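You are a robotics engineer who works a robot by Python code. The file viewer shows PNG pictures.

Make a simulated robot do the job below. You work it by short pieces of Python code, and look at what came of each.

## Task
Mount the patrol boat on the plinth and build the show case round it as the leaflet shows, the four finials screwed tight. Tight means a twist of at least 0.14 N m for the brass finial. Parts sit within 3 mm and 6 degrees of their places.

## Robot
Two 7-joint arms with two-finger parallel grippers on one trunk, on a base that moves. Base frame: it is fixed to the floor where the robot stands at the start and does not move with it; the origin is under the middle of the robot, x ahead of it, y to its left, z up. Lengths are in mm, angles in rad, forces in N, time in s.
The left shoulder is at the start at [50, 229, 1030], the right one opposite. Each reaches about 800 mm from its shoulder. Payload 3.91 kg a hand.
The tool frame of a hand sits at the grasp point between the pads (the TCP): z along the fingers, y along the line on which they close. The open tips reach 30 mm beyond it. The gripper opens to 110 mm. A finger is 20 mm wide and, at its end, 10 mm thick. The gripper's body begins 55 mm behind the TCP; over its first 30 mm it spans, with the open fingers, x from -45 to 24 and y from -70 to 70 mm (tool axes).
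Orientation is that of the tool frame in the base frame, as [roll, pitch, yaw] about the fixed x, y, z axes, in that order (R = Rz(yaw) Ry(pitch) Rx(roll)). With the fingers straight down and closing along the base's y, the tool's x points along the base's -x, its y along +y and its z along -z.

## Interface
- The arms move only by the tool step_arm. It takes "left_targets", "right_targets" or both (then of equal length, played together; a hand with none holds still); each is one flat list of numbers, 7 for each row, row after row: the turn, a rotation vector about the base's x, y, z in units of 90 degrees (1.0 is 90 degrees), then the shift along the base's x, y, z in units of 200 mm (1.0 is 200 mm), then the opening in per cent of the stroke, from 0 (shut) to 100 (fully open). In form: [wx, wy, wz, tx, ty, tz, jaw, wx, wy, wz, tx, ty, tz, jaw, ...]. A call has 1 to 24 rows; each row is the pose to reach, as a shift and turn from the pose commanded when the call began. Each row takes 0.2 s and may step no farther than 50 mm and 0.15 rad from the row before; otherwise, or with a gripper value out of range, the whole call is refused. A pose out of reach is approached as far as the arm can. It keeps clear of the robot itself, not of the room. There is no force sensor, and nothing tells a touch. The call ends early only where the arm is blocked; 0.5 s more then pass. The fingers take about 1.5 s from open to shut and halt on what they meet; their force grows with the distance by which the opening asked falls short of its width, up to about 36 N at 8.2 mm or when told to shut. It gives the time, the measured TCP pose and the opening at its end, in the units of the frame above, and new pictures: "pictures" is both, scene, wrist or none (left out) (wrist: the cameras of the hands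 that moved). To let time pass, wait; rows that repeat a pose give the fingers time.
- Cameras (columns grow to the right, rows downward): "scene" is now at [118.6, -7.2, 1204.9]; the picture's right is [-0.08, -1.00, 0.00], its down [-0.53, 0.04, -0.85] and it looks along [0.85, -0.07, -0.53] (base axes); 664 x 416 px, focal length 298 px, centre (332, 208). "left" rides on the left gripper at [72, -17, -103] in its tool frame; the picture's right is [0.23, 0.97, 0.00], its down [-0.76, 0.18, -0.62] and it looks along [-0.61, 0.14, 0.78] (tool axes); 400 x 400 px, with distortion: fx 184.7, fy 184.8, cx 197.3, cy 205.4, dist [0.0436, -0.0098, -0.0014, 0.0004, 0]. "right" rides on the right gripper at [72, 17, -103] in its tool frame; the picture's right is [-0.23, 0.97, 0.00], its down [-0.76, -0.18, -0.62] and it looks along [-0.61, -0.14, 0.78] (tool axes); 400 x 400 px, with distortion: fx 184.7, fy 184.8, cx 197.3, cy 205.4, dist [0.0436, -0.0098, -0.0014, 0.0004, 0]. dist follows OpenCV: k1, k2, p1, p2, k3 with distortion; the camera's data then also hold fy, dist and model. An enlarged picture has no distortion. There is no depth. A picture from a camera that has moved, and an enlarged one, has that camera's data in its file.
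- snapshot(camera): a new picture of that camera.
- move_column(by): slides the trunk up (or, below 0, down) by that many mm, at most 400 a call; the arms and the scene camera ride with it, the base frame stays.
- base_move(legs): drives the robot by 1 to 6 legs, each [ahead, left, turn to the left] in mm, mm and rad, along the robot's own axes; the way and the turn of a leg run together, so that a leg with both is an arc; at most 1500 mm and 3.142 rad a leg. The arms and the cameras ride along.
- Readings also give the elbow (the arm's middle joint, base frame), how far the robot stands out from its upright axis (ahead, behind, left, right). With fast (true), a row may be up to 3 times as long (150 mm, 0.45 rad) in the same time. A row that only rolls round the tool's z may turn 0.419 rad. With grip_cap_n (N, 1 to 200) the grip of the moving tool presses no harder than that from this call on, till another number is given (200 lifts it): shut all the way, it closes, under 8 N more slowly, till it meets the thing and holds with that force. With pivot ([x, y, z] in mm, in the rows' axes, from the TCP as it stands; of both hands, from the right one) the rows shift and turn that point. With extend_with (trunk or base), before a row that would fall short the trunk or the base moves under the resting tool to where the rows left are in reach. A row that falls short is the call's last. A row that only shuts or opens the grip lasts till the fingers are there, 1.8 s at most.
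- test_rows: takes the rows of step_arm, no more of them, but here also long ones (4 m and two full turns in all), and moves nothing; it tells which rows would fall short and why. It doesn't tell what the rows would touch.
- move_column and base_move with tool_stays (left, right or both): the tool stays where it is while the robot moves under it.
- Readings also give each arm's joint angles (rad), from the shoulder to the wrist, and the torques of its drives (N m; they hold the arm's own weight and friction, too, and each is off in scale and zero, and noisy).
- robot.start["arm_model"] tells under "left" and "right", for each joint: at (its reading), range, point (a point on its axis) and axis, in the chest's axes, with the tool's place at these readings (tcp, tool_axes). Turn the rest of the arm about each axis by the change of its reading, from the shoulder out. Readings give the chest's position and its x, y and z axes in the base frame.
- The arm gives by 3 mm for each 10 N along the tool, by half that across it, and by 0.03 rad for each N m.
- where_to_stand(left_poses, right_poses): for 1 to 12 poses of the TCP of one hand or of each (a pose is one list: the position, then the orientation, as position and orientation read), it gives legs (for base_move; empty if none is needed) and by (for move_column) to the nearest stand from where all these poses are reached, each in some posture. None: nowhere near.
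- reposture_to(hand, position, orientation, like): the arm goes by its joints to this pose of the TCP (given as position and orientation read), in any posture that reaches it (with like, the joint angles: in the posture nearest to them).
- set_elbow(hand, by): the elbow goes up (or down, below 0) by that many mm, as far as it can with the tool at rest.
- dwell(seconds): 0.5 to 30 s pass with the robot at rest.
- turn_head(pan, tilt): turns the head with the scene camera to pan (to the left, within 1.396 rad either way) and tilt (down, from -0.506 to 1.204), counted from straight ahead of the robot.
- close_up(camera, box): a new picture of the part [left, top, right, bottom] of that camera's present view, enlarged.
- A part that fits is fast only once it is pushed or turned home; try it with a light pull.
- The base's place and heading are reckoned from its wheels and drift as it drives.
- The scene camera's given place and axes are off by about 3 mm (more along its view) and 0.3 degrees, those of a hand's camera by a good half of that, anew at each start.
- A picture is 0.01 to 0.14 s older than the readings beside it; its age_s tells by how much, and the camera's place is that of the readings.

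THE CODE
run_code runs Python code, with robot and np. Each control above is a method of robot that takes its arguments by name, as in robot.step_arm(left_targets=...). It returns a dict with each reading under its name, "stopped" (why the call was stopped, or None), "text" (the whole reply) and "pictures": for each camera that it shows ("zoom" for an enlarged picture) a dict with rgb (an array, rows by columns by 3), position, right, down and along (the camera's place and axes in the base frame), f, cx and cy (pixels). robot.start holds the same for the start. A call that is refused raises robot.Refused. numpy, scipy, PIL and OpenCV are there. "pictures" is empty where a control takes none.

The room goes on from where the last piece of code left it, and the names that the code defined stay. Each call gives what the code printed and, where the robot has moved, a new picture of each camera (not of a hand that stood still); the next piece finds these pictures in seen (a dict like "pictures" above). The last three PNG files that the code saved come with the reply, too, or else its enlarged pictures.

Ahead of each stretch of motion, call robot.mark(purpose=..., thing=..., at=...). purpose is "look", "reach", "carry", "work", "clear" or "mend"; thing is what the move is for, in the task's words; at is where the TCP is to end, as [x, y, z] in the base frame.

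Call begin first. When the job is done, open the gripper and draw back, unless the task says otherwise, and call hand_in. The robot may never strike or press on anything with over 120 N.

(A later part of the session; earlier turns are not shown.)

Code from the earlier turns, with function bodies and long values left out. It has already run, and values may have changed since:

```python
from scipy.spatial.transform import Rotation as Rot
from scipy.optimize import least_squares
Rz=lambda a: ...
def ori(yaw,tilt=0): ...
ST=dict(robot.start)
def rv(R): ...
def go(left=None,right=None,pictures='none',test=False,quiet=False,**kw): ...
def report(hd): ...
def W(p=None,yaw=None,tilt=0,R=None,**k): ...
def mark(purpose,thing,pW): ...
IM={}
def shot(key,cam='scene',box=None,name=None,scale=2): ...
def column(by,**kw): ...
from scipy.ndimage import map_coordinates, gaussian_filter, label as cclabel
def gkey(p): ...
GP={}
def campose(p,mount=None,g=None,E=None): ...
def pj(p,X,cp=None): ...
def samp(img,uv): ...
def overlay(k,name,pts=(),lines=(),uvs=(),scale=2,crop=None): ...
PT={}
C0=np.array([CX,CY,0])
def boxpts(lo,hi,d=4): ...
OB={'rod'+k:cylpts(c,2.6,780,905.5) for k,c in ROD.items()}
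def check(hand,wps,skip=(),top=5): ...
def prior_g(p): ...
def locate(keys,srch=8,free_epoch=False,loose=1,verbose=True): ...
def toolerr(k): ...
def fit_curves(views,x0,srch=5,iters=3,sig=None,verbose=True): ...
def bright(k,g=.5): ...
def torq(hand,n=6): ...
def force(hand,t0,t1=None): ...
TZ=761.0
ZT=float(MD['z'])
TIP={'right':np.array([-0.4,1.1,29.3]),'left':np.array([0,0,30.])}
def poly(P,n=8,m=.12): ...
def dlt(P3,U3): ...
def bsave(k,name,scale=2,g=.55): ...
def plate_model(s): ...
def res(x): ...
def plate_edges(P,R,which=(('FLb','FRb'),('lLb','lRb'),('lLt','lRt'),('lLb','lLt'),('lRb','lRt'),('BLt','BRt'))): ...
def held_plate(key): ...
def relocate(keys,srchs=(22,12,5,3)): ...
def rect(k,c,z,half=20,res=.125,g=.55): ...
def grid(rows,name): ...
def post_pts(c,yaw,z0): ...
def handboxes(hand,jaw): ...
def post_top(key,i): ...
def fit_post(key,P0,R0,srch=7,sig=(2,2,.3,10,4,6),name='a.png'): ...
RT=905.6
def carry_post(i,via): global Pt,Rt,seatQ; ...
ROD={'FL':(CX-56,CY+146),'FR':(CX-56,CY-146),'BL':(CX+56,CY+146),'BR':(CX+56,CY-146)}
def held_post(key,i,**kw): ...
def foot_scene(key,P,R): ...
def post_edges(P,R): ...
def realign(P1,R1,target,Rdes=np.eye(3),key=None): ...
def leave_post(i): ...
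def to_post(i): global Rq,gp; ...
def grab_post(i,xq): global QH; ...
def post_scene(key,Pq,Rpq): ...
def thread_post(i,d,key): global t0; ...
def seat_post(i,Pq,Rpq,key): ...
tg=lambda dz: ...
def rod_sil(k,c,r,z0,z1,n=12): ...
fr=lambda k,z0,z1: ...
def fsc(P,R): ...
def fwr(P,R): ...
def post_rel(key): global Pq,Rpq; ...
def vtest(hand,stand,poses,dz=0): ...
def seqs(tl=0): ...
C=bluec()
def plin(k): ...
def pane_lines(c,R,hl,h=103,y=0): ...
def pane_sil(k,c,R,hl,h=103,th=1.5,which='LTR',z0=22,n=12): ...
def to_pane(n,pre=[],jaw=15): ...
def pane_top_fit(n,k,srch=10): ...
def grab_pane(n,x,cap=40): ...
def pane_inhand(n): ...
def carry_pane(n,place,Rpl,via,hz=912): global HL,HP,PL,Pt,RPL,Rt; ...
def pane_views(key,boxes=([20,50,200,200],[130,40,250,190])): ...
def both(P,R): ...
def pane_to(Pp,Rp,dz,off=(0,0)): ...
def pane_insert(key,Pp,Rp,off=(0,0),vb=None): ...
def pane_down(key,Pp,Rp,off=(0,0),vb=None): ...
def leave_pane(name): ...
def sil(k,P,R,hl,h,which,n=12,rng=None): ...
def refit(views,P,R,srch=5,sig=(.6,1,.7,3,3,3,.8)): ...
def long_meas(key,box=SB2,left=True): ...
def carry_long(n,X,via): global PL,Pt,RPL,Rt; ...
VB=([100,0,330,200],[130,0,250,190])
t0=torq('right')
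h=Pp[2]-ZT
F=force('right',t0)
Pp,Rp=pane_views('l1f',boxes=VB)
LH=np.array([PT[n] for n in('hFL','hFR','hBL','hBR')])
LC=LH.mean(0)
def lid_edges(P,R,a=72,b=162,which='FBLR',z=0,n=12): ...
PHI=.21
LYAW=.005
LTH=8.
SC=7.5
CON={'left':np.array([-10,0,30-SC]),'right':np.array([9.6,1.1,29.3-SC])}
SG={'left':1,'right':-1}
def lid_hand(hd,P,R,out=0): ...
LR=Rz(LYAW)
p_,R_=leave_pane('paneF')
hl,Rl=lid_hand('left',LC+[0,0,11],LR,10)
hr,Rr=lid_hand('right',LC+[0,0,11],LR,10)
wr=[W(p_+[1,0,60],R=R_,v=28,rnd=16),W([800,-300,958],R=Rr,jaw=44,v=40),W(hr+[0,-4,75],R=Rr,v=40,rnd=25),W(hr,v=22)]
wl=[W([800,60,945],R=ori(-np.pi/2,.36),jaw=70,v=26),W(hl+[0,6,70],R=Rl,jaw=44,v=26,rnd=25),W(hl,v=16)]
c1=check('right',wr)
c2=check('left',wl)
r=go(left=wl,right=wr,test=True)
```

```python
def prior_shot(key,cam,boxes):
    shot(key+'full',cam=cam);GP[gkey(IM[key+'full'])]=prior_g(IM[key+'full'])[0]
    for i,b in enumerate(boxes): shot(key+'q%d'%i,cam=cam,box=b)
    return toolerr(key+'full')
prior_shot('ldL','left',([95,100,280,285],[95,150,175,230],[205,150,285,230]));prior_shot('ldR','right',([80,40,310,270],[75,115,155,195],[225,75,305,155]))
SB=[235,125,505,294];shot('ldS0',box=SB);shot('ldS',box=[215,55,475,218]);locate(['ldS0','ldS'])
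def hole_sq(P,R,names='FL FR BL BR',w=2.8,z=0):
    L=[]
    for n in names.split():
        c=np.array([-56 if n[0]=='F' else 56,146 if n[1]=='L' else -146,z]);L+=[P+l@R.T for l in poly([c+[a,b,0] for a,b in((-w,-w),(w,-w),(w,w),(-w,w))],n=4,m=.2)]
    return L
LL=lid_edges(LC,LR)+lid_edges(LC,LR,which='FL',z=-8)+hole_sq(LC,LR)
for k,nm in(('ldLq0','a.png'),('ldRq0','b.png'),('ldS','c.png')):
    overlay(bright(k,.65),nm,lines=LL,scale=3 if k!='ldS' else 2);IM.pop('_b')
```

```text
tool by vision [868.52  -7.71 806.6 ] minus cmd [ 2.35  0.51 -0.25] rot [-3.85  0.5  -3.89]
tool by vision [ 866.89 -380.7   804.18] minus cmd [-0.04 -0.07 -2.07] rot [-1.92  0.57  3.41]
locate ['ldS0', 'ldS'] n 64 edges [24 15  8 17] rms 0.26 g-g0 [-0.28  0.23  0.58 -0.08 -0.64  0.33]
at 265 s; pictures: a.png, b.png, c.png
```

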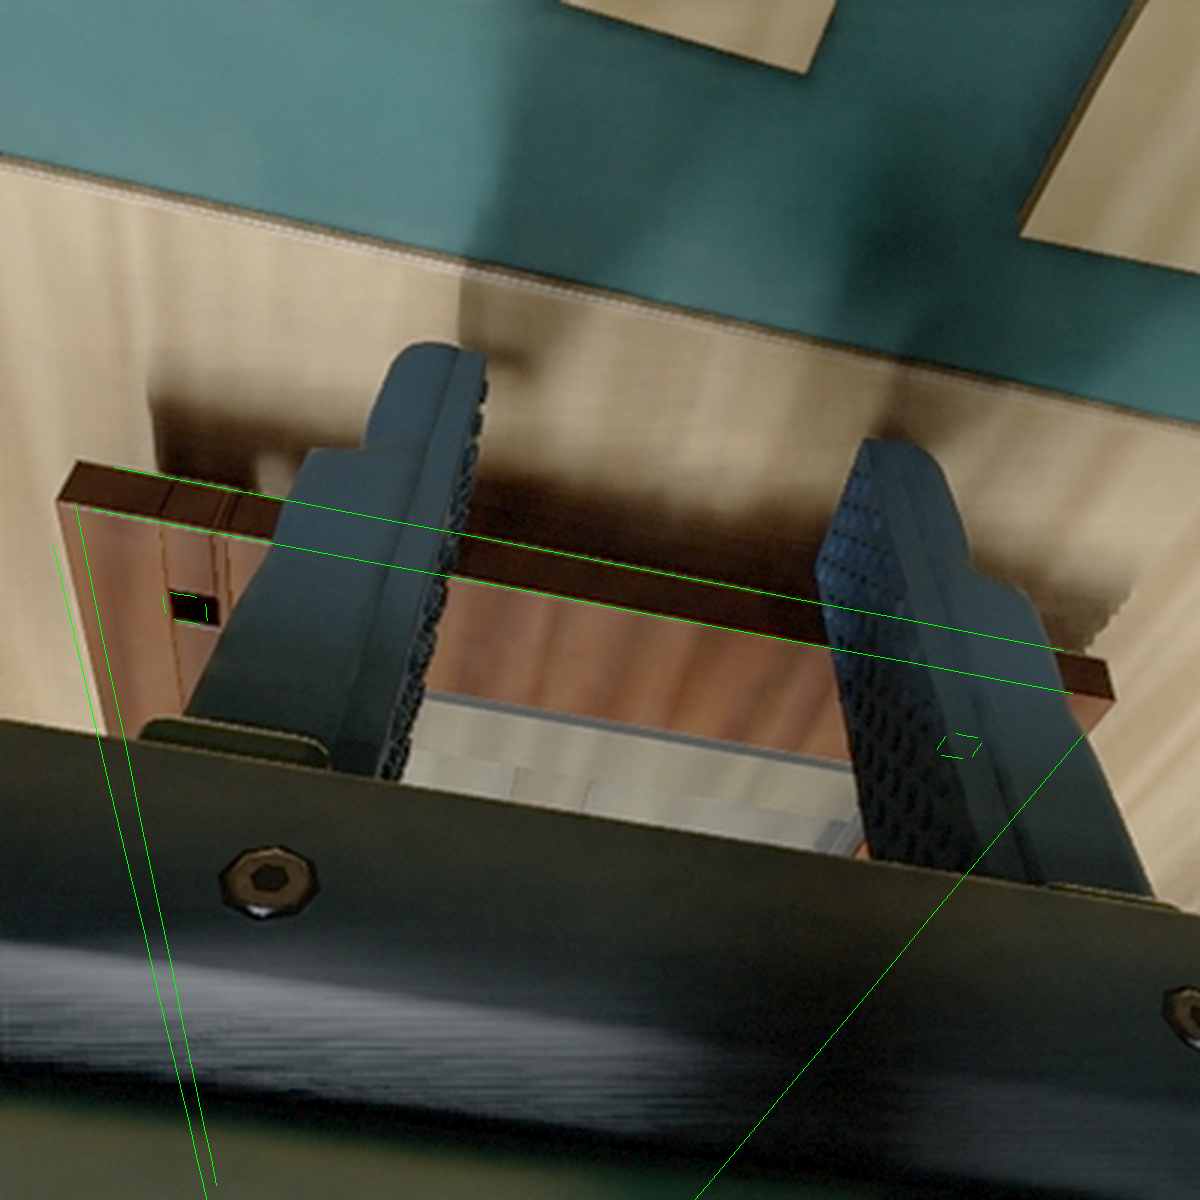

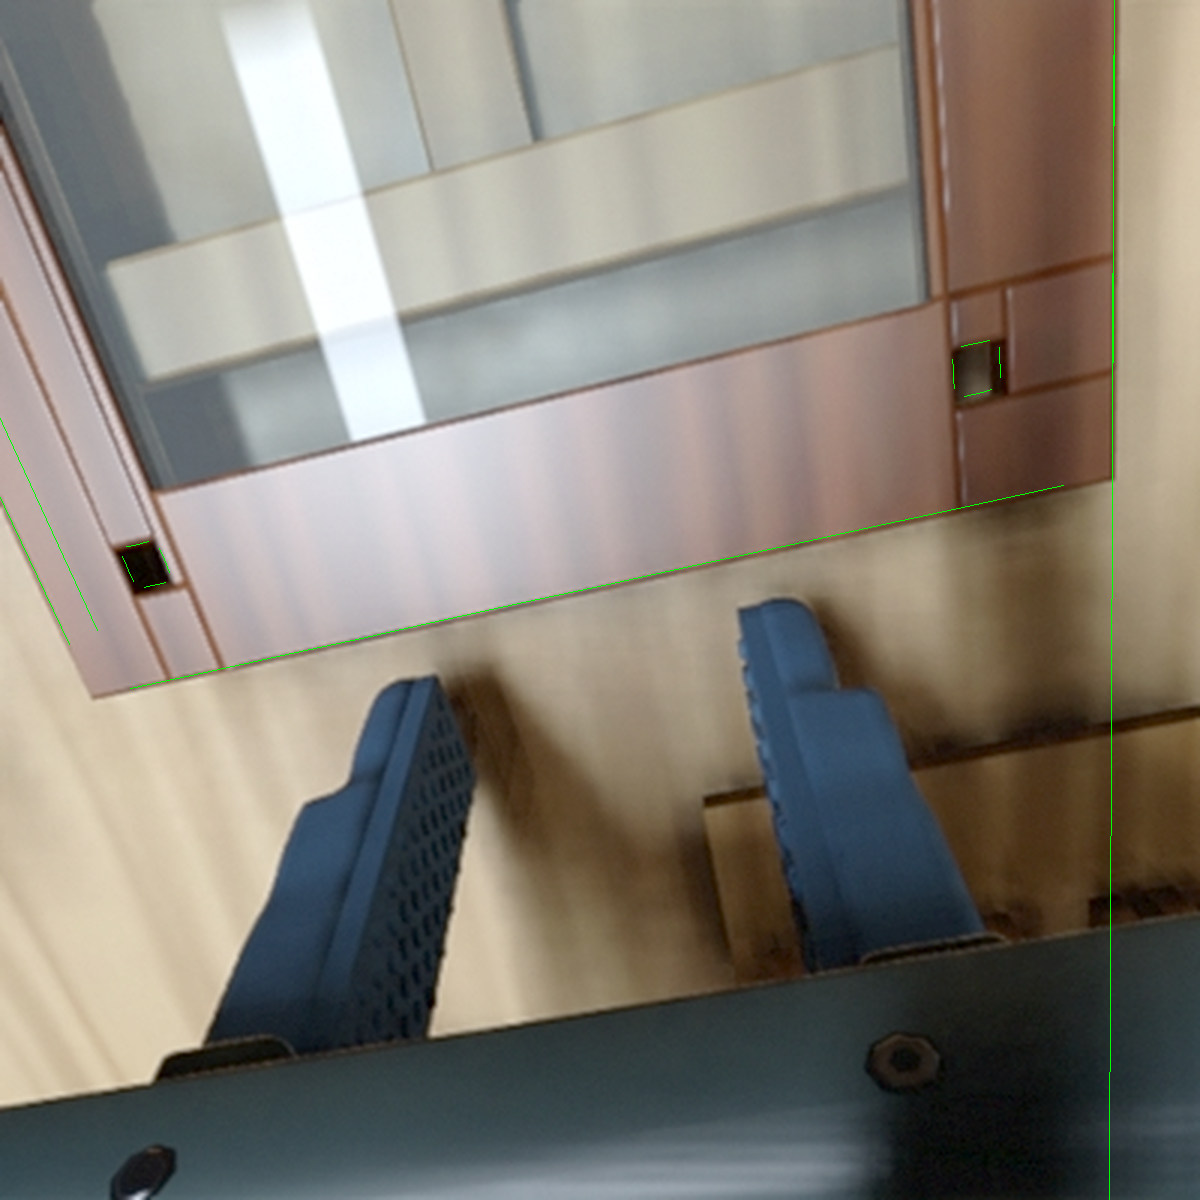

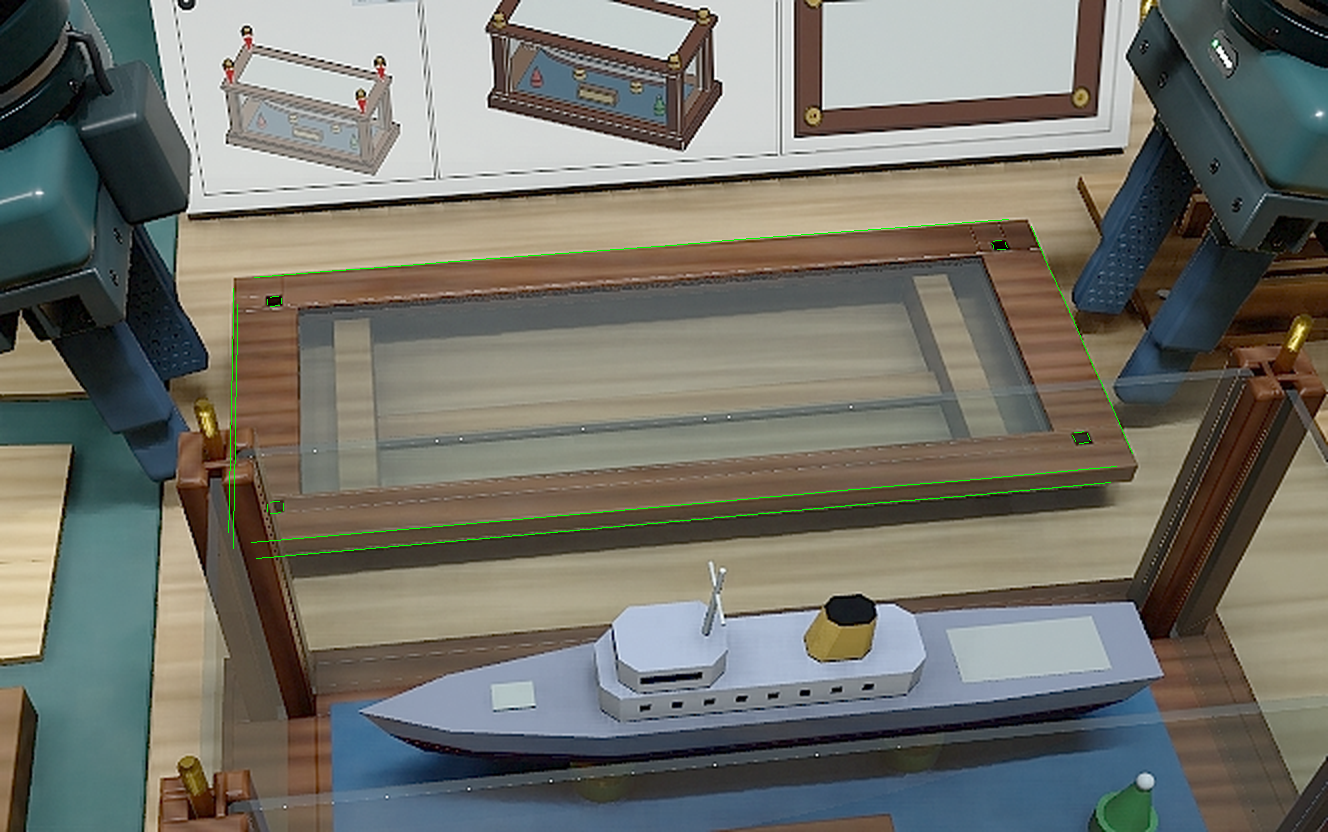

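```python
TQ0={h:torq(h) for h in('left','right')}
ADJ={'left':np.array([-1.0,-.5,0.3]),'right':np.array([0,0,1.4])}
def lid_wp(hd,P,R,out,**k):
    p,Rh=lid_hand(hd,P,R,out);return W(p+ADJ[hd],R=Rh,**k)
mark('reach','lid',lid_hand('right',LC,LR)[0])
go(**{h:[lid_wp(h,LC,LR,3,v=6,rnd=3),lid_wp(h,LC,LR,-5,v=2.2)] for h in('left','right')})
for h in('left','right'): force(h,TQ0[h])
prior_shot('leL','left',([95,100,280,285],));prior_shot('leR','right',([80,40,310,270],))
for k,nm in(('leLq0','a.png'),('leRq0','b.png')):
    overlay(bright(k,.65),nm,lines=LL,scale=2);IM.pop('_b')
shot('leS0',box=SB);shot('leS',box=[215,55,475,218]);locate(['leS0','leS']);overlay(bright('leS',.65),'c.png',lines=LL);IM.pop('_b');
```

```text
left W [866.08 -18.73 794.1 ] err [ 0.84  4.99 -2.05] rot err [ 6.99  3.54 -2.73] width 44.6 
  q [1.51, -0.084, -1.703, 0.77, 1.799, -1.333, -1.045] elbowW [ 603.  161. 1020.] chest z 1040.4 t 266.3
right W [ 868.42 -369.07  794.  ] err [ 1.57 -3.44 -2.65] rot err [-11.     0.55  -3.88] width 44.0 
  q [1.232, 1.272, -1.342, 1.625, -1.511, 1.365, -0.953] elbowW [ 619. -570. 1011.] chest z 1040.4 t 266.3
dtau [-0.78 -5.3   1.83  2.1   1.28  1.23  0.13] force by hand [ 2.18 -9.59 -1.08]
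dtau [ 0.75 -4.69  1.19  2.58  1.25 -0.98  0.08] force by hand [0.26 8.8  0.38]
tool by vision [866.77 -18.29 795.34] minus cmd [ 1.53  5.43 -0.81] rot [ 6.57  2.43 -2.15]
tool by vision [ 867.08 -369.28  793.77] minus cmd [ 0.23 -3.66 -2.88] rot [-10.76   0.36  -2.62]
locate ['leS0', 'leS'] n 63 edges [24 14  8 17] rms 0.33 g-g0 [-0.25  0.22  0.36  0.26 -0.63  0.27]
at 266 s; pictures: scene, right, left, a.png, b.png, c.png
```

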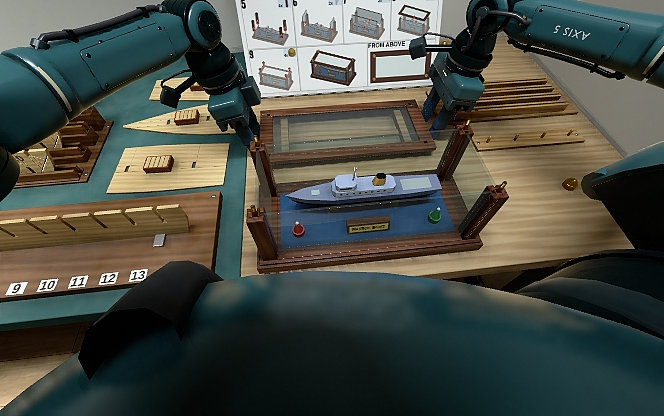

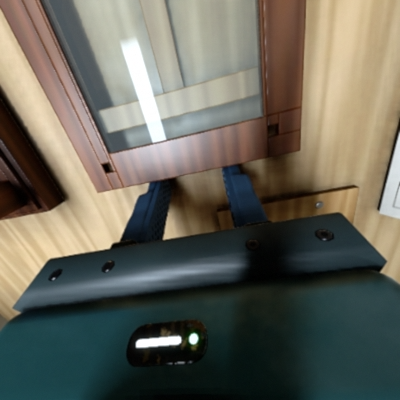

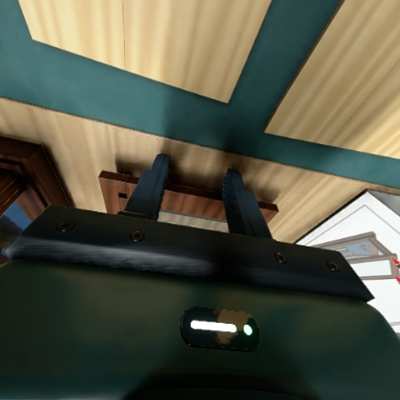

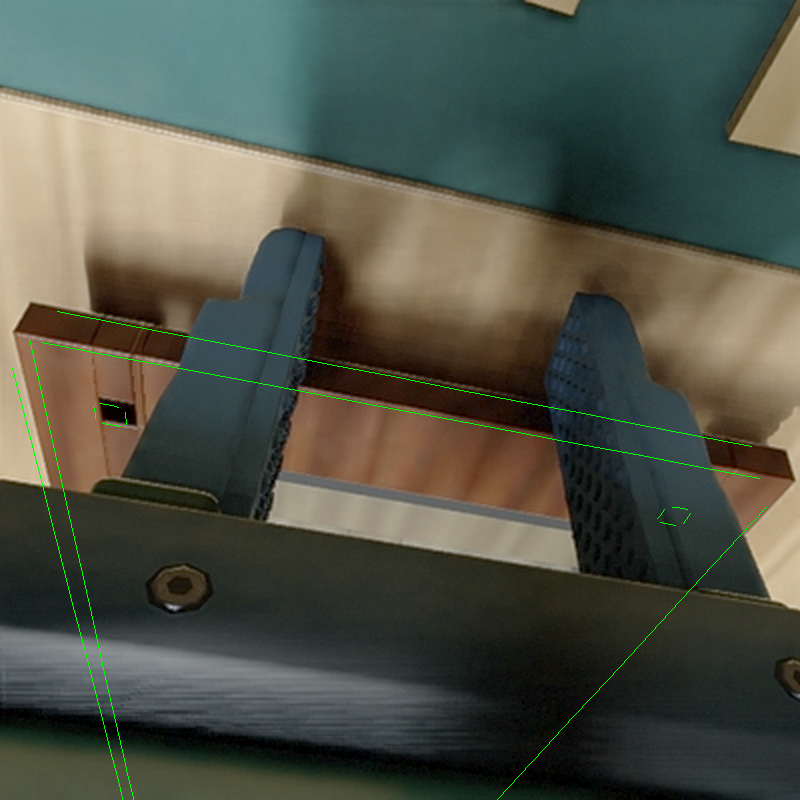

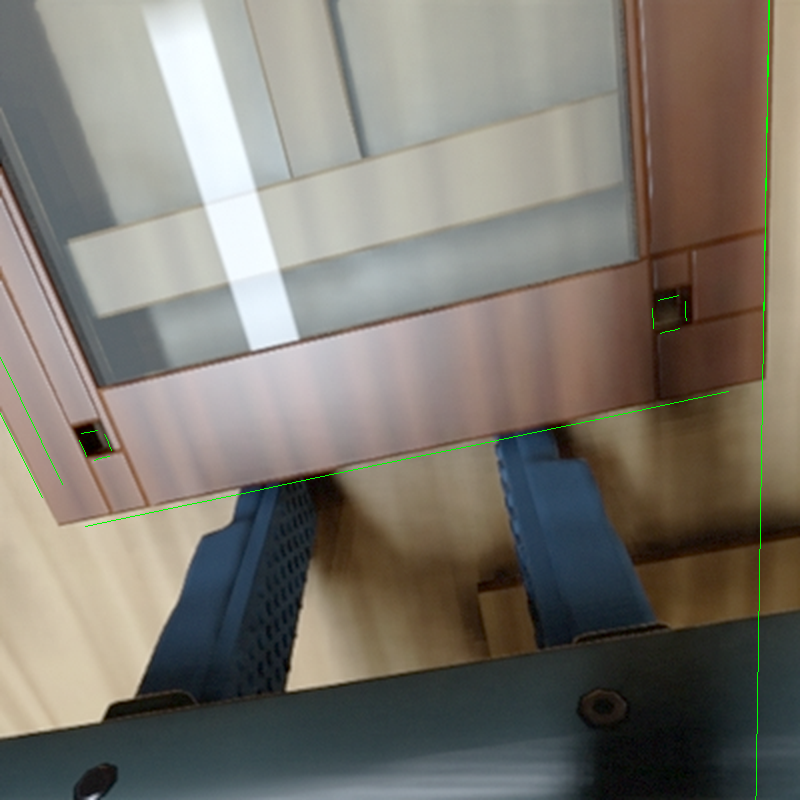

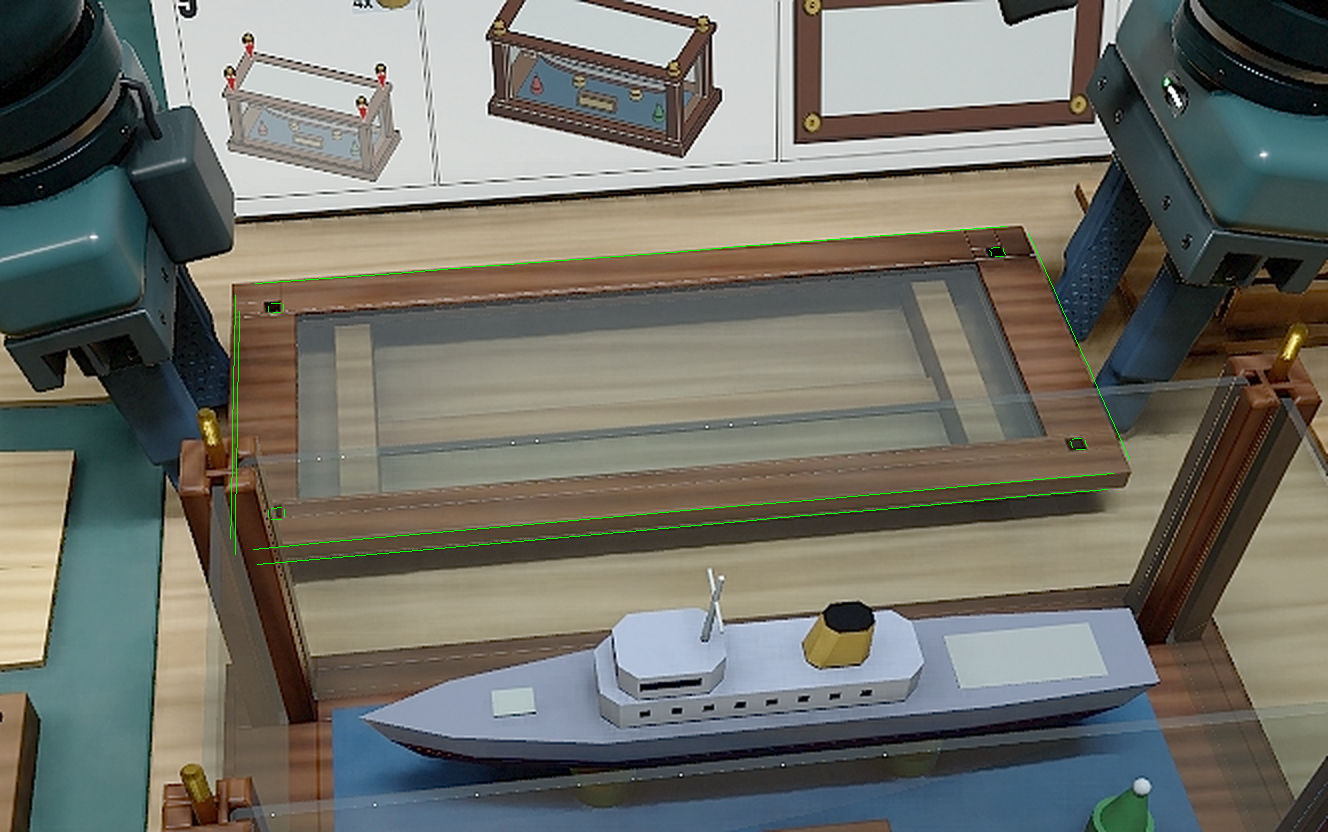

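```python
OUT=-9.5
mark('carry','lid',lid_hand('right',np.array([671,-198,895.3]),np.eye(3))[0])
r=go(**{h:[lid_wp(h,LC,LR,OUT,v=2.2,rnd=0),lid_wp(h,LC+[0,0,11],LR,OUT,v=3.5)] for h in('left','right')})
for h in('left','right'): force(h,TQ0[h])
prior_shot('lfL','left',([95,100,280,285],));prior_shot('lfR','right',([80,40,310,270],))
shot('lfS0',box=SB);shot('lfS',box=[215,55,475,218]);locate(['lfS0','lfS'])
def lid_fit(views,P,R,srch=6,sig=(2,2,2,10,15,10)):
    mk=lambda x:(P+x[:3],Rot.from_rotvec(x[3:]/1000).as_matrix()@R)
    x=fit_curves([(k,(lambda x,f=f:f(*mk(x)))) for k,f in views],np.zeros(6),srch=srch,sig=sig);P1,R1=mk(x);print('lid',P1,rv(R1)*1000);return P1,R1
def seg(P,R,L,n=10): return [P+np.linspace(a,b,n)@R.T for a,b in L]
fS=lambda P,R:lid_edges(P,R,which='BLR')+lid_edges(P,R,which='F',z=-8)
fR=lambda P,R:lid_edges(P,R,which='R')+seg(P,R,[([72,-158,0],[72,-110,0]),([-72,-158,0],[-72,-135,0])])
fL=lambda P,R:seg(P,R,[([-70,162,-8],[-52,162,-8]),([-18,162,-8],[22,162,-8]),([-70,162,0],[-52,162,0]),([-18,162,0],[22,162,0])])
Pl,Rl=lid_fit([('lfS',fS),('lfRq0',fR),('lfLq0',fL)],LC+[0,1,9],LR,srch=12)
for k,nm,f in(('lfLq0','a.png',fL),('lfRq0','b.png',fR),('lfS','c.png',fS)):
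    overlay(bright(k,.65),nm,lines=f(Pl,Rl)+hole_sq(Pl,Rl,w=3),scale=2);IM.pop('_b')
```

```text
left W [867.49 -16.86 805.5 ] err [ 2.23 11.37 -1.65] rot err [18.99  3.59 -3.71] width 44.9 
  q [1.529, -0.091, -1.695, 0.763, 1.794, -1.361, -1.04] elbowW [ 603.  160. 1025.] chest z 1040.4 t 268.1
right W [ 868.19 -368.47  801.6 ] err [ 1.36 -7.34 -6.05] rot err [-23.01   2.5   -5.49] width 44.0 
  q [1.25, 1.269, -1.332, 1.635, -1.518, 1.396, -0.932] elbowW [ 619. -570. 1010.] chest z 1040.4 t 268.1
dtau [-0.29 -9.57  4.42  4.76  2.99  2.23  0.32] force by hand [  2.13 -19.29   1.61]
dtau [ 1.8  -7.99  2.43  4.8   2.7  -1.98 -0.02] force by hand [-0.23 17.52  2.34]
tool by vision [867.48 -16.76 805.78] minus cmd [ 2.22 11.46 -1.37] rot [19.06  3.17 -2.58]
tool by vision [ 867.15 -368.27  802.28] minus cmd [ 0.32 -7.14 -5.36] rot [-22.56   2.05  -7.08]
locate ['lfS0', 'lfS'] n 63 edges [24 14  8 17] rms 0.34 g-g0 [-0.25  0.28  0.37  0.2  -0.65  0.24]
fit [ 1.55  1.21  0.38  1.34 -0.28 -6.63] med 0.26
lid [ 868.64 -192.48  793.3 ] [ 1.33 -0.29 -1.63]
at 268 s; pictures: scene, right, left, a.png, b.png, c.png
```

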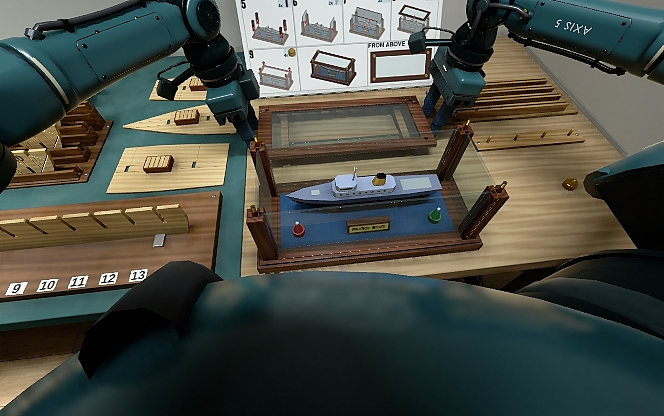

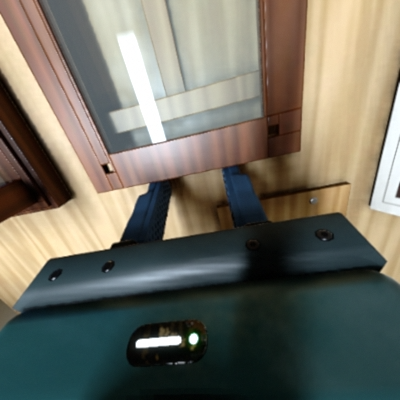

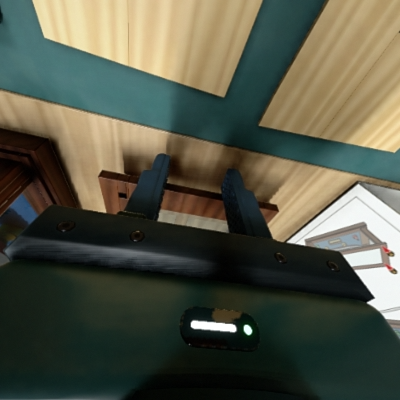

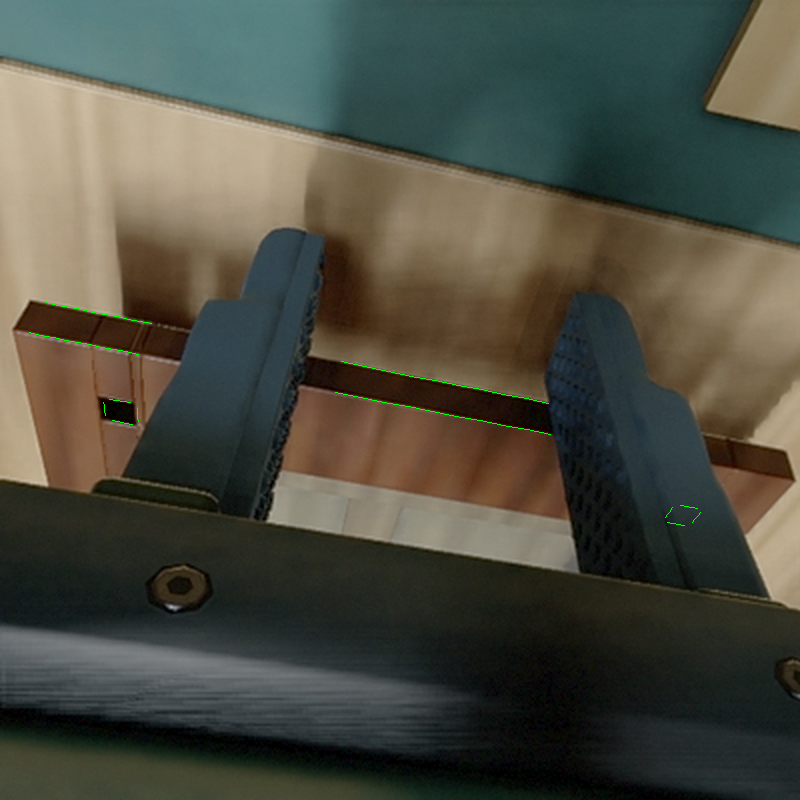

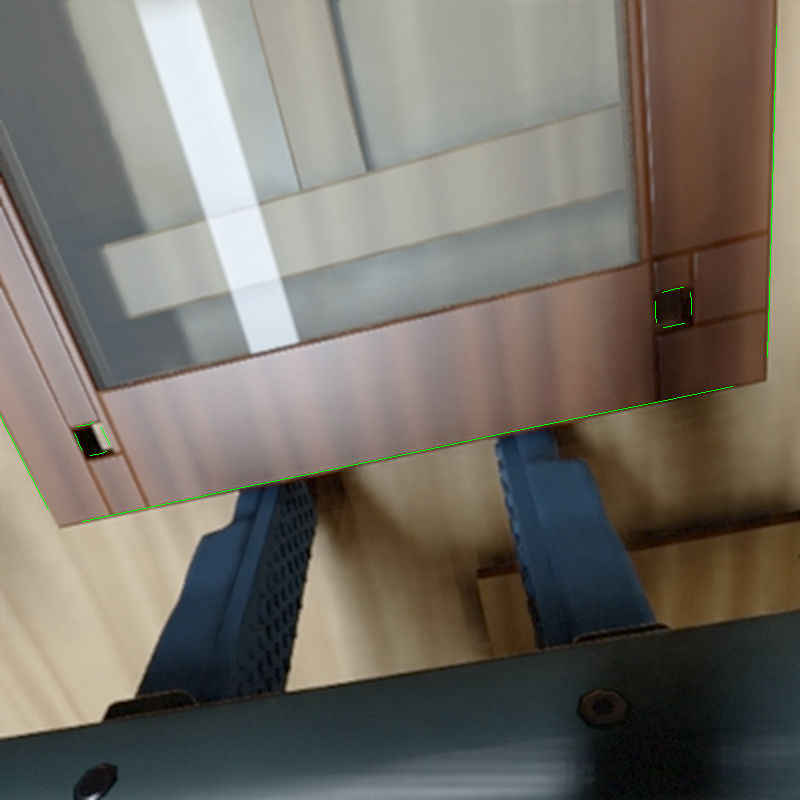

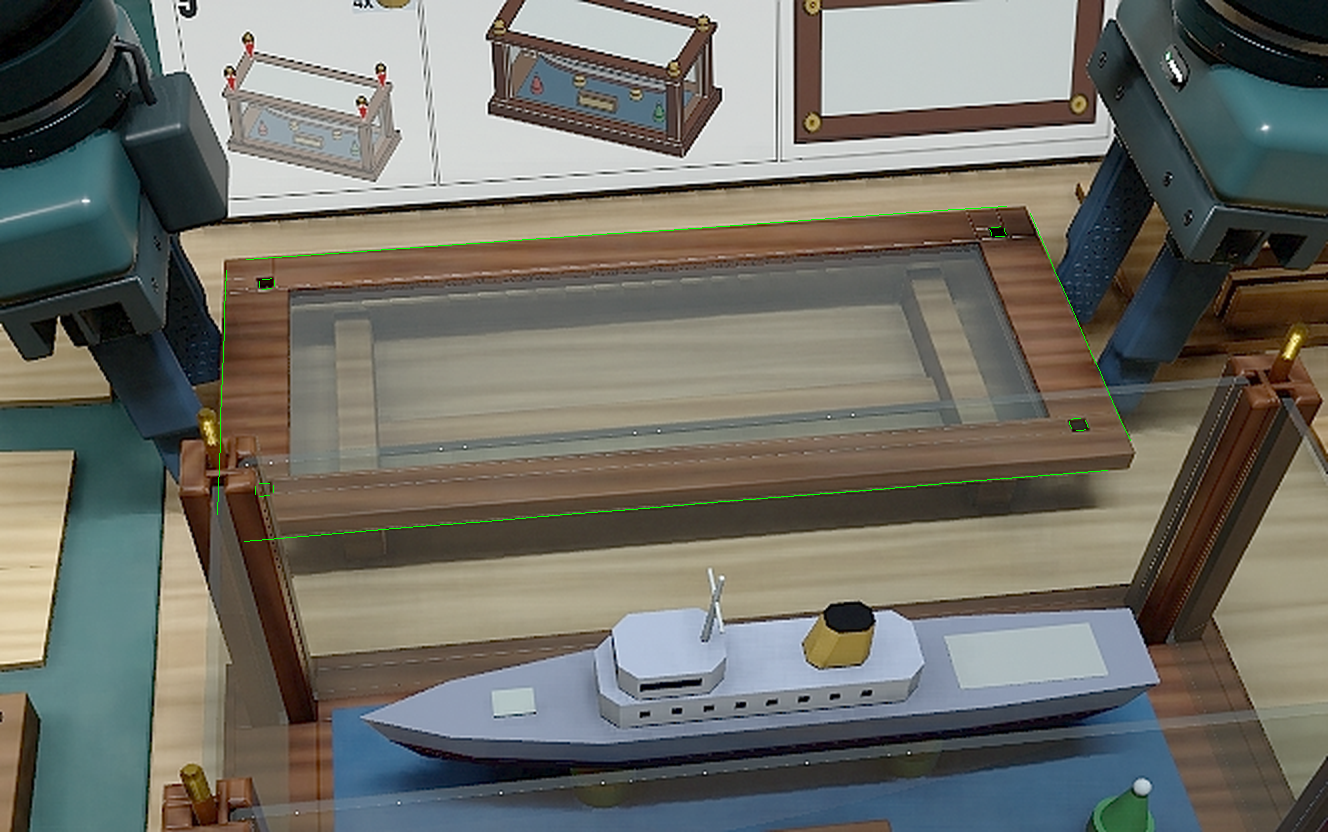

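```python
OB.pop('lid',None)
LCMD=[LC+[0,0,11],LR]   # commanded lid pose
def lid_go(path,test=False):
    w={h:[lid_wp(h,np.array(P,float),R,OUT,**k) for P,R,k in path] for h in('left','right')}
    if test:
        c=[check(h,w[h]) for h in w];r=go(**w,test=True);return min(c),r
    r=go(**w);LCMD[0],LCMD[1]=np.array(path[-1][0],float),path[-1][1];return r
path=[((862,-195.5,900),LR,dict(v=18,rnd=30)),((825,-197,938),Rz(.006),dict(v=20,rnd=25)),((670,-199.5,935),Rz(.006),dict(v=20))]
c,r=lid_go(path,test=True);assert c>5 and 'every row' in r['text']
r=lid_go(path)
for h in('left','right'): print(h,ST[h+'_joint torques'])
```

```text
clear: [(13.9, 'rodBL', 'tip+', 15), (18.9, 'table', 'tip+', 0), (23.0, 'rodFL', 'tip-', 17), (30.9, 'PBL', 'tip+', 16), (32.4, 'PFL', 'tip-', 17)] of 18
clear: [(15.4, 'rodBR', 'tip+', 15), (20.0, 'table', 'tip+', 0), (26.6, 'rodFR', 'tip-', 17), (32.5, 'PBR', 'tip+', 16), (34.9, 'paneR', 'tip+', 17)] of 18
18 rows: every row is in reach
left W [668.88 -22.22 945.5 ] err [ 0.88 10.82 -1.72] rot err [30.    0.61  1.92] width 44.7 
  q [1.85, 0.358, -1.573, 1.859, 1.915, -1.421, -0.363] elbowW [ 543.  281. 1124.] chest z 1040.1 t 272.2
right W [ 670.88 -372.98  945.3 ] err [ 0.98 -7.04 -2.42] rot err [-29.01   1.42  -1.69] width 43.7 
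  q [1.477, 1.754, -1.101, 2.354, -1.176, 1.677, -0.618] elbowW [ 487. -628. 1056.] chest z 1040.1 t 272.2
left [11.39, -8.76, 12.28, -1.06, 2.2, 5.88, 0.19]
right [4.53, -5.2, 5.48, 2.76, 3.08, -4.78, 0.2]
at 272 s; pictures: scene, right, left
```

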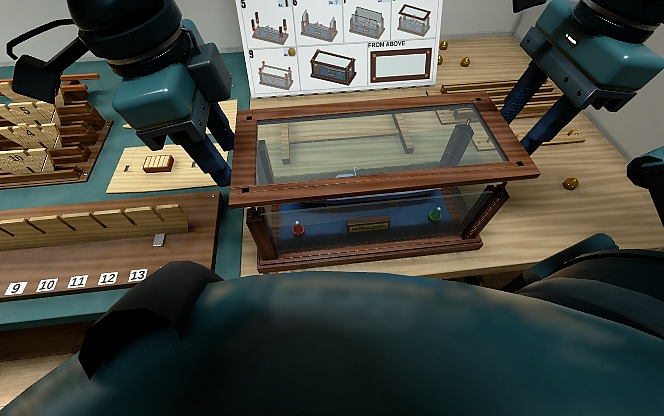

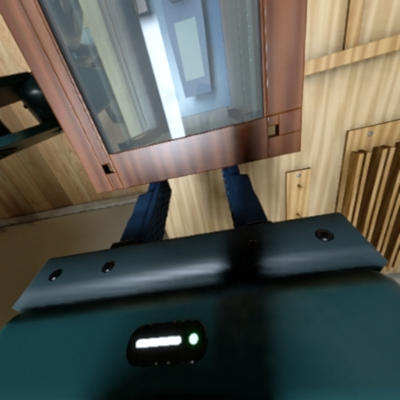

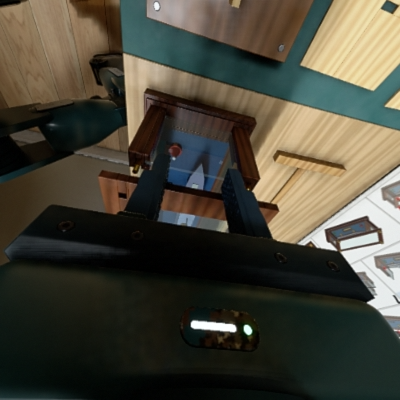

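```python
SL=[215,80,555,293]
def lid_shots(key):
    prior_shot(key+'L','left',([95,75,285,265],[95,135,175,215],[205,150,285,230]))
    prior_shot(key+'R','right',([60,0,320,260],[75,115,155,195],[235,85,315,165]))
    shot(key+'S',box=SL);shot(key+'S0',box=SB);shot(key+'SL',box=[220,150,330,219]);shot(key+'SR',box=[450,145,560,214]);locate([key+'S0',key+'S'])
lid_shots('lg')
Pl,Rl=lid_fit([('lgS',fS),('lgRq0',fR),('lgLq0',fL)],np.array([671,-197.5,933.]),np.eye(3),srch=12)
RODL=[np.linspace([*ROD[n],888],[*ROD[n],RT],3) for n in ROD];BL_=[np.linspace(C[i],C[(i+1)%4],8) for i in range(4)]
for k,nm,f in(('lgLq0','a.png',fL),('lgRq0','b.png',fR),('lgS','c.png',fS)):
    overlay(bright(k,.6),nm,lines=f(Pl,Rl)+hole_sq(Pl,Rl,w=3)+RODL+BL_,scale=3 if k!='lgS' else 2);IM.pop('_b')
```

```text
tool by vision [669.03 -22.91 946.04] minus cmd [ 1.04 10.12 -1.18] rot [29.98  1.63  1.83]
tool by vision [ 670.51 -373.12  945.11] minus cmd [ 0.61 -7.18 -2.61] rot [-28.75   2.14  -1.85]
locate ['lgS0', 'lgS'] n 28 edges [ 0 14  0 14] rms 0.1 g-g0 [-0.22  0.22  0.28 -0.42 -0.56  0.33]
fit [-0.16 -0.23  1.96 -5.58 -0.07  5.01] med 0.35
lid [ 670.84 -197.73  934.96] [-5.58 -0.07  5.01]
at 272 s; pictures: a.png, b.png, c.png
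```

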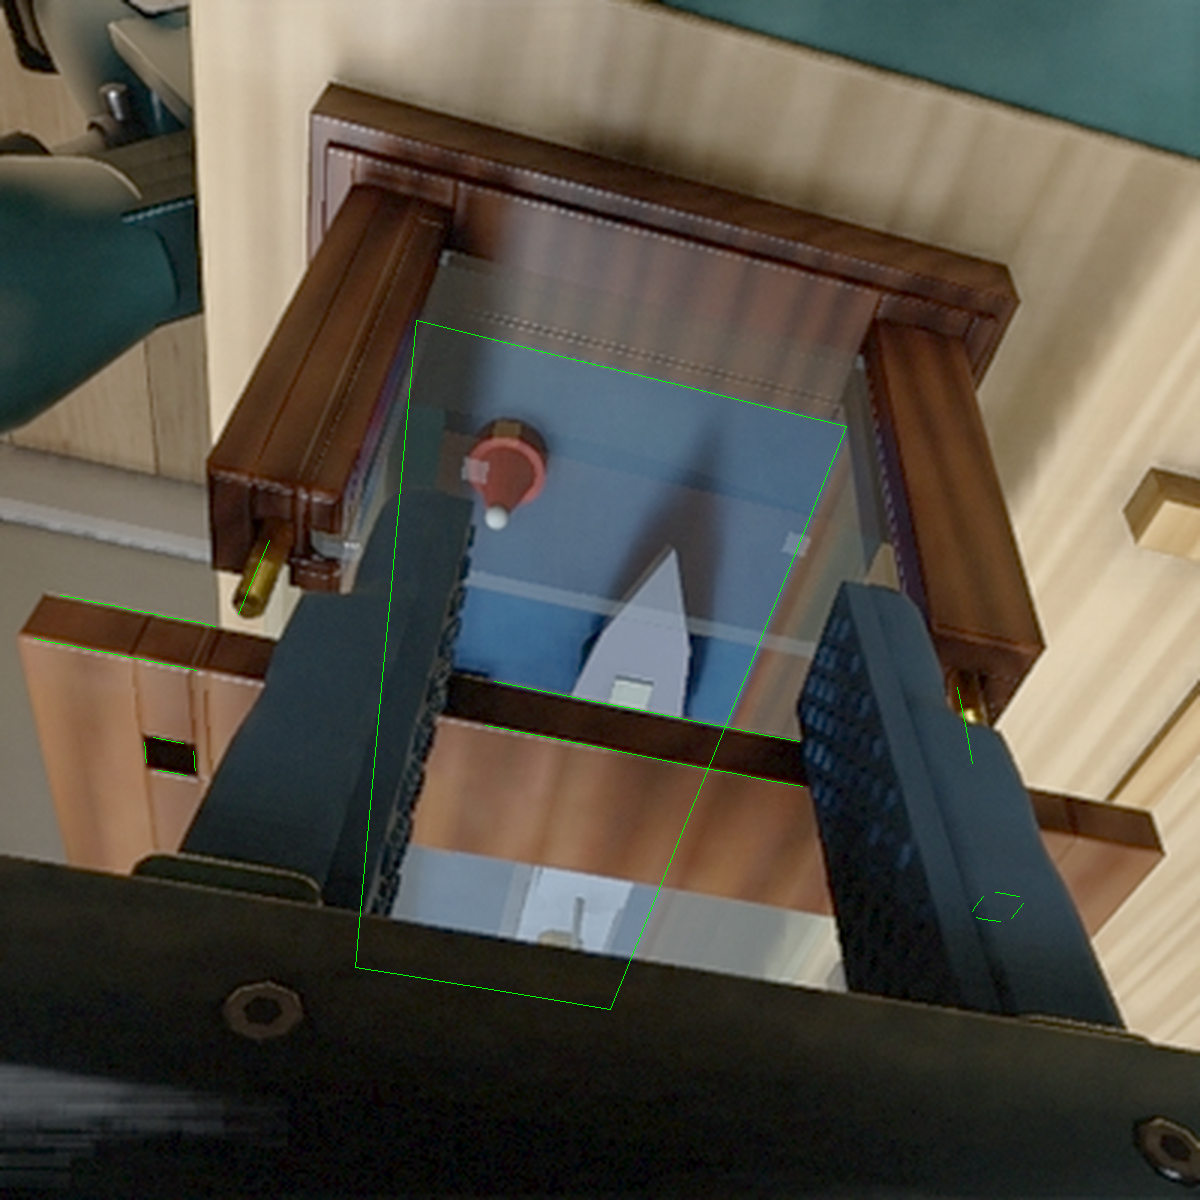

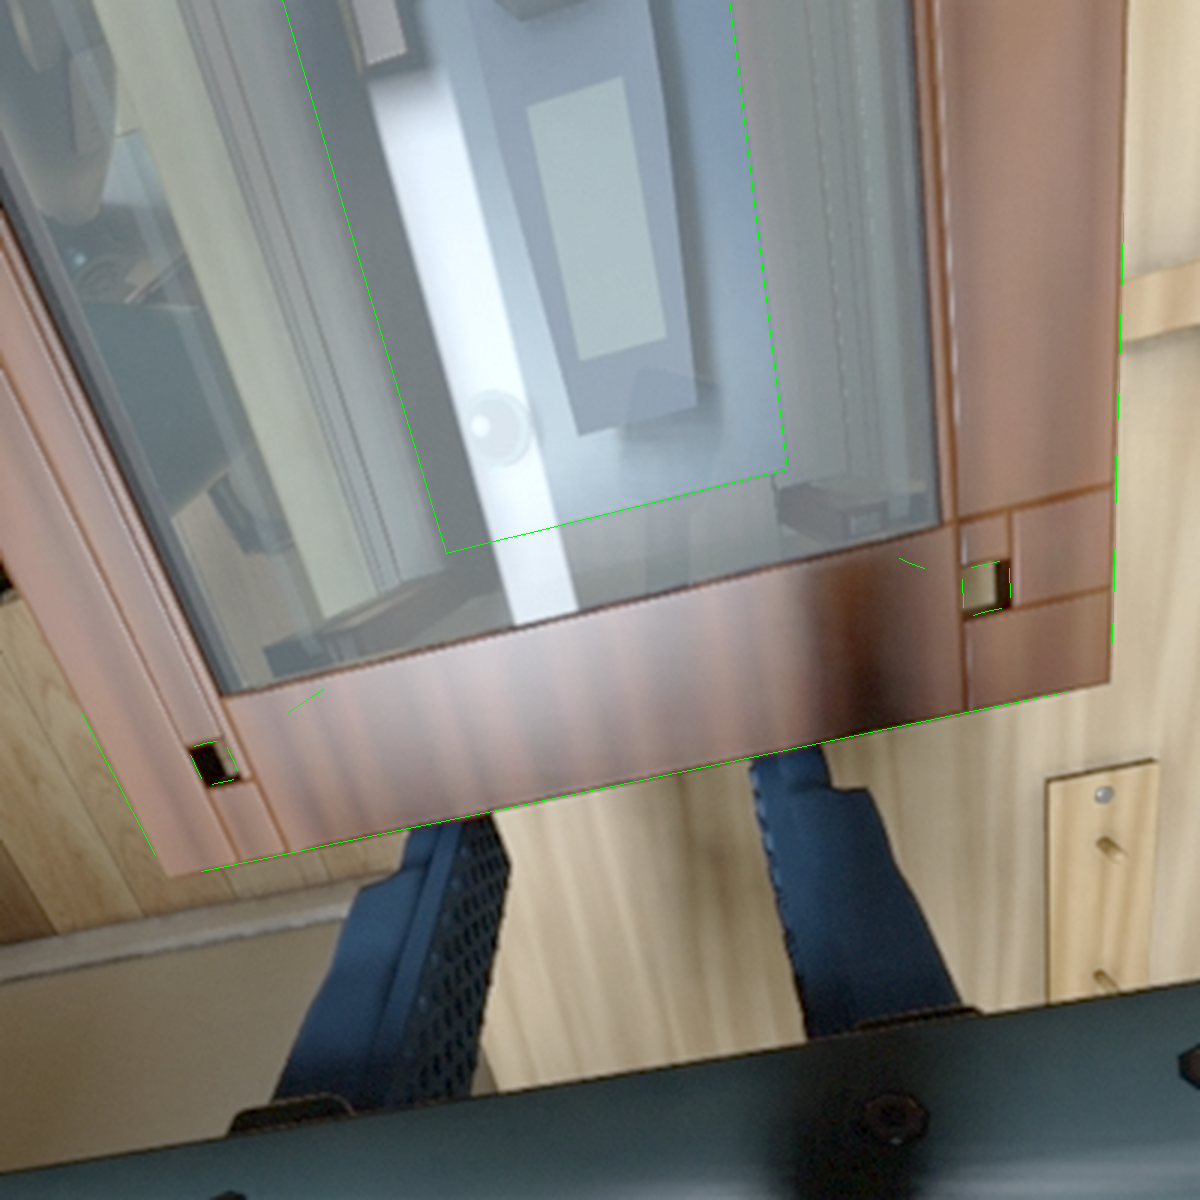

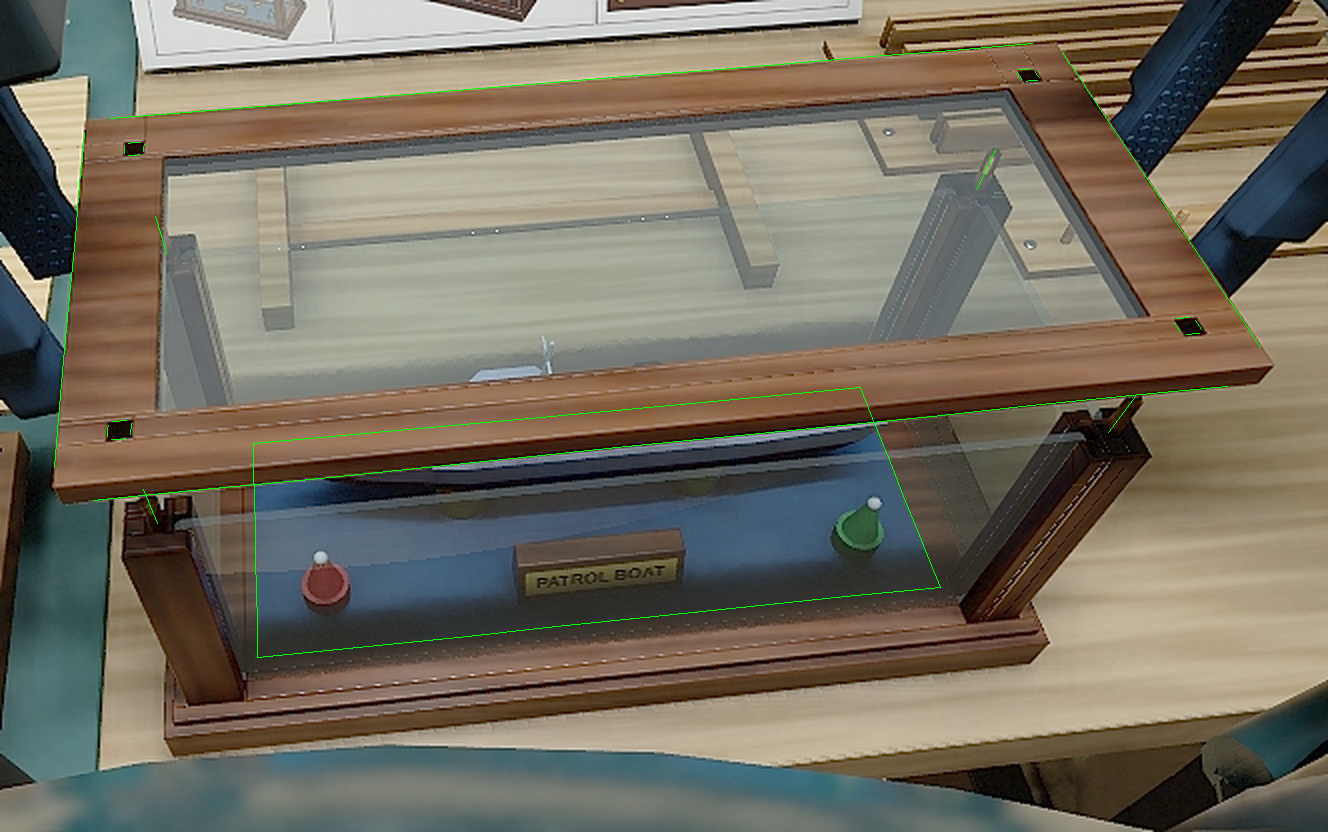

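```python
def jfit(views,x0,sig,srch=6,iters=4,free=True,verbose=True,loose=1):
    gs=sorted({gkey(IM[k]) for k,f in views},key=str);pri={gkey(IM[k]):prior_g(IM[k]) for k,f in views};nx=len(x0)
    g0=np.concatenate([pri[g][0] for g in gs]);sg=np.concatenate([pri[g][1] for g in gs])*loose
    y=np.r_[x0,np.concatenate([GP.get(g,pri[g][0]) for g in gs])].astype(float)
    cpo=lambda p,y:campose(p,g=y[nx+6*gs.index(gkey(p)):][:6])
    for it in range(iters):
        data=[]
        for k,f in views:
            p=IM[k];cp=cpo(p,y);rgb=gaussian_filter(np.sqrt(p['rgb'].astype(float)+2),(.7,.7,0));cs=f(y[:nx]);Us=[pj(p,c,cp) for c in cs];U=np.concatenate(Us);Tg=np.concatenate([np.gradient(u,axis=0) for u in Us]);Tg/=np.linalg.norm(Tg,axis=1)[:,None];Nn=np.c_[-Tg[:,1],Tg[:,0]]
            sr=srch if it==0 else max(2,srch/(it+1));s=np.arange(-sr,sr+.01,.125);g=U[:,None,None,:]+s[None,:,None,None]*Nn[:,None,None,:]+np.array([-2,-1,0,1,2])[None,None,:,None]*Tg[:,None,None,:]
            G=sum(np.gradient(samp(rgb[...,c],g).mean(2),axis=1)**2 for c in range(3))**.5;G=gaussian_filter(G,(0,3));i=G.argmax(1);st=G.max(1);ok=(i>0)&(i<len(s)-1)&(U>3).all(1)&(U<np.array(p['rgb'].shape[1::-1])-3).all(1)
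            data.append((p,f,U+s[i][:,None]*Nn,Nn,ok*np.minimum(st/max(np.percentile(st,50),1e-6),1)))
        def raw(y): return [((pj(p,np.concatenate(f(y[:nx])),cpo(p,y))-Q)*Nn).sum(1)*w for p,f,Q,Nn,w in data]
        def res(y):
            r=np.concatenate(raw(y))/.6;return np.r_[np.sign(r)*np.sqrt(np.log1p(r*r)),(y[:nx]-x0)/np.array(sig),(y[nx:]-g0)/sg]
        y=least_squares(res,y).x
    for i,g in enumerate(gs): GP[g]=y[nx+6*i:][:6]
    if verbose: print('jfit',y[:nx],'med px',[round(float(np.median(abs(r[r!=0]))),2) for r in raw(y)],'g',(y[nx:]-g0).reshape(-1,6))
    return y[:nx]
I3=np.eye(3);PC0=np.array([671,-198,0.])
def pl_edges(x,which,n=10):
    a,b,zt=x[:3];E={'Fb':([-a,b-6,TZ],[-a,-b+6,TZ]),'Lb':([-a+5,b,TZ],[a-5,b,TZ]),'Lt':([-a+3,b,zt],[-a+14,b,zt]),'Rt':([-a+3,-b,zt],[-a+16,-b,zt]),'FtL':([-a,b-2,zt],[-a,b-22,zt]),'BtL':([a,b-2,zt],[a,b-22,zt]),'Ft':([-a,b-6,zt],[-a,-b+6,zt]),
       'LtA':([-a+3,b,zt],[a-3,b,zt]),'RtA':([-a+3,-b,zt],[a-3,-b,zt])}
    return [PC0+np.linspace(*E[w],n if w in('Fb','Lb','Ft','LtA','RtA') else 5) for w in which.split()]
x=fit_curves([('r5l',lambda x:pl_edges(x,'Lb FtL')),('s1dl',lambda x:pl_edges(x,'Lb FtL')),('lfS0',lambda x:pl_edges(x,'Fb Lt Rt')),('ldS0',lambda x:pl_edges(x,'Fb Lt Rt')),('s2cq0',lambda x:pl_edges(x,'Ft')),('s1cq0',lambda x:pl_edges(x,'Ft LtA')),('s2cq1',lambda x:pl_edges(x,'Ft'))],[75,166,778],srch=4)
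PLX=x
overlay(bright('lfS0'),'a.png',lines=pl_edges(x,'Fb Lt Rt'));IM.pop('_b');overlay(bright('r5l'),'b.png',lines=pl_edges(x,'Lb FtL BtL'));IM.pop('_b');overlay(bright('s1cq0'),'c.png',lines=pl_edges(x,'Ft LtA'));IM.pop('_b');
```

```text
fit [ 75.46 166.06 780.64] med 0.25
at 272 s; pictures: a.png, b.png, c.png
```

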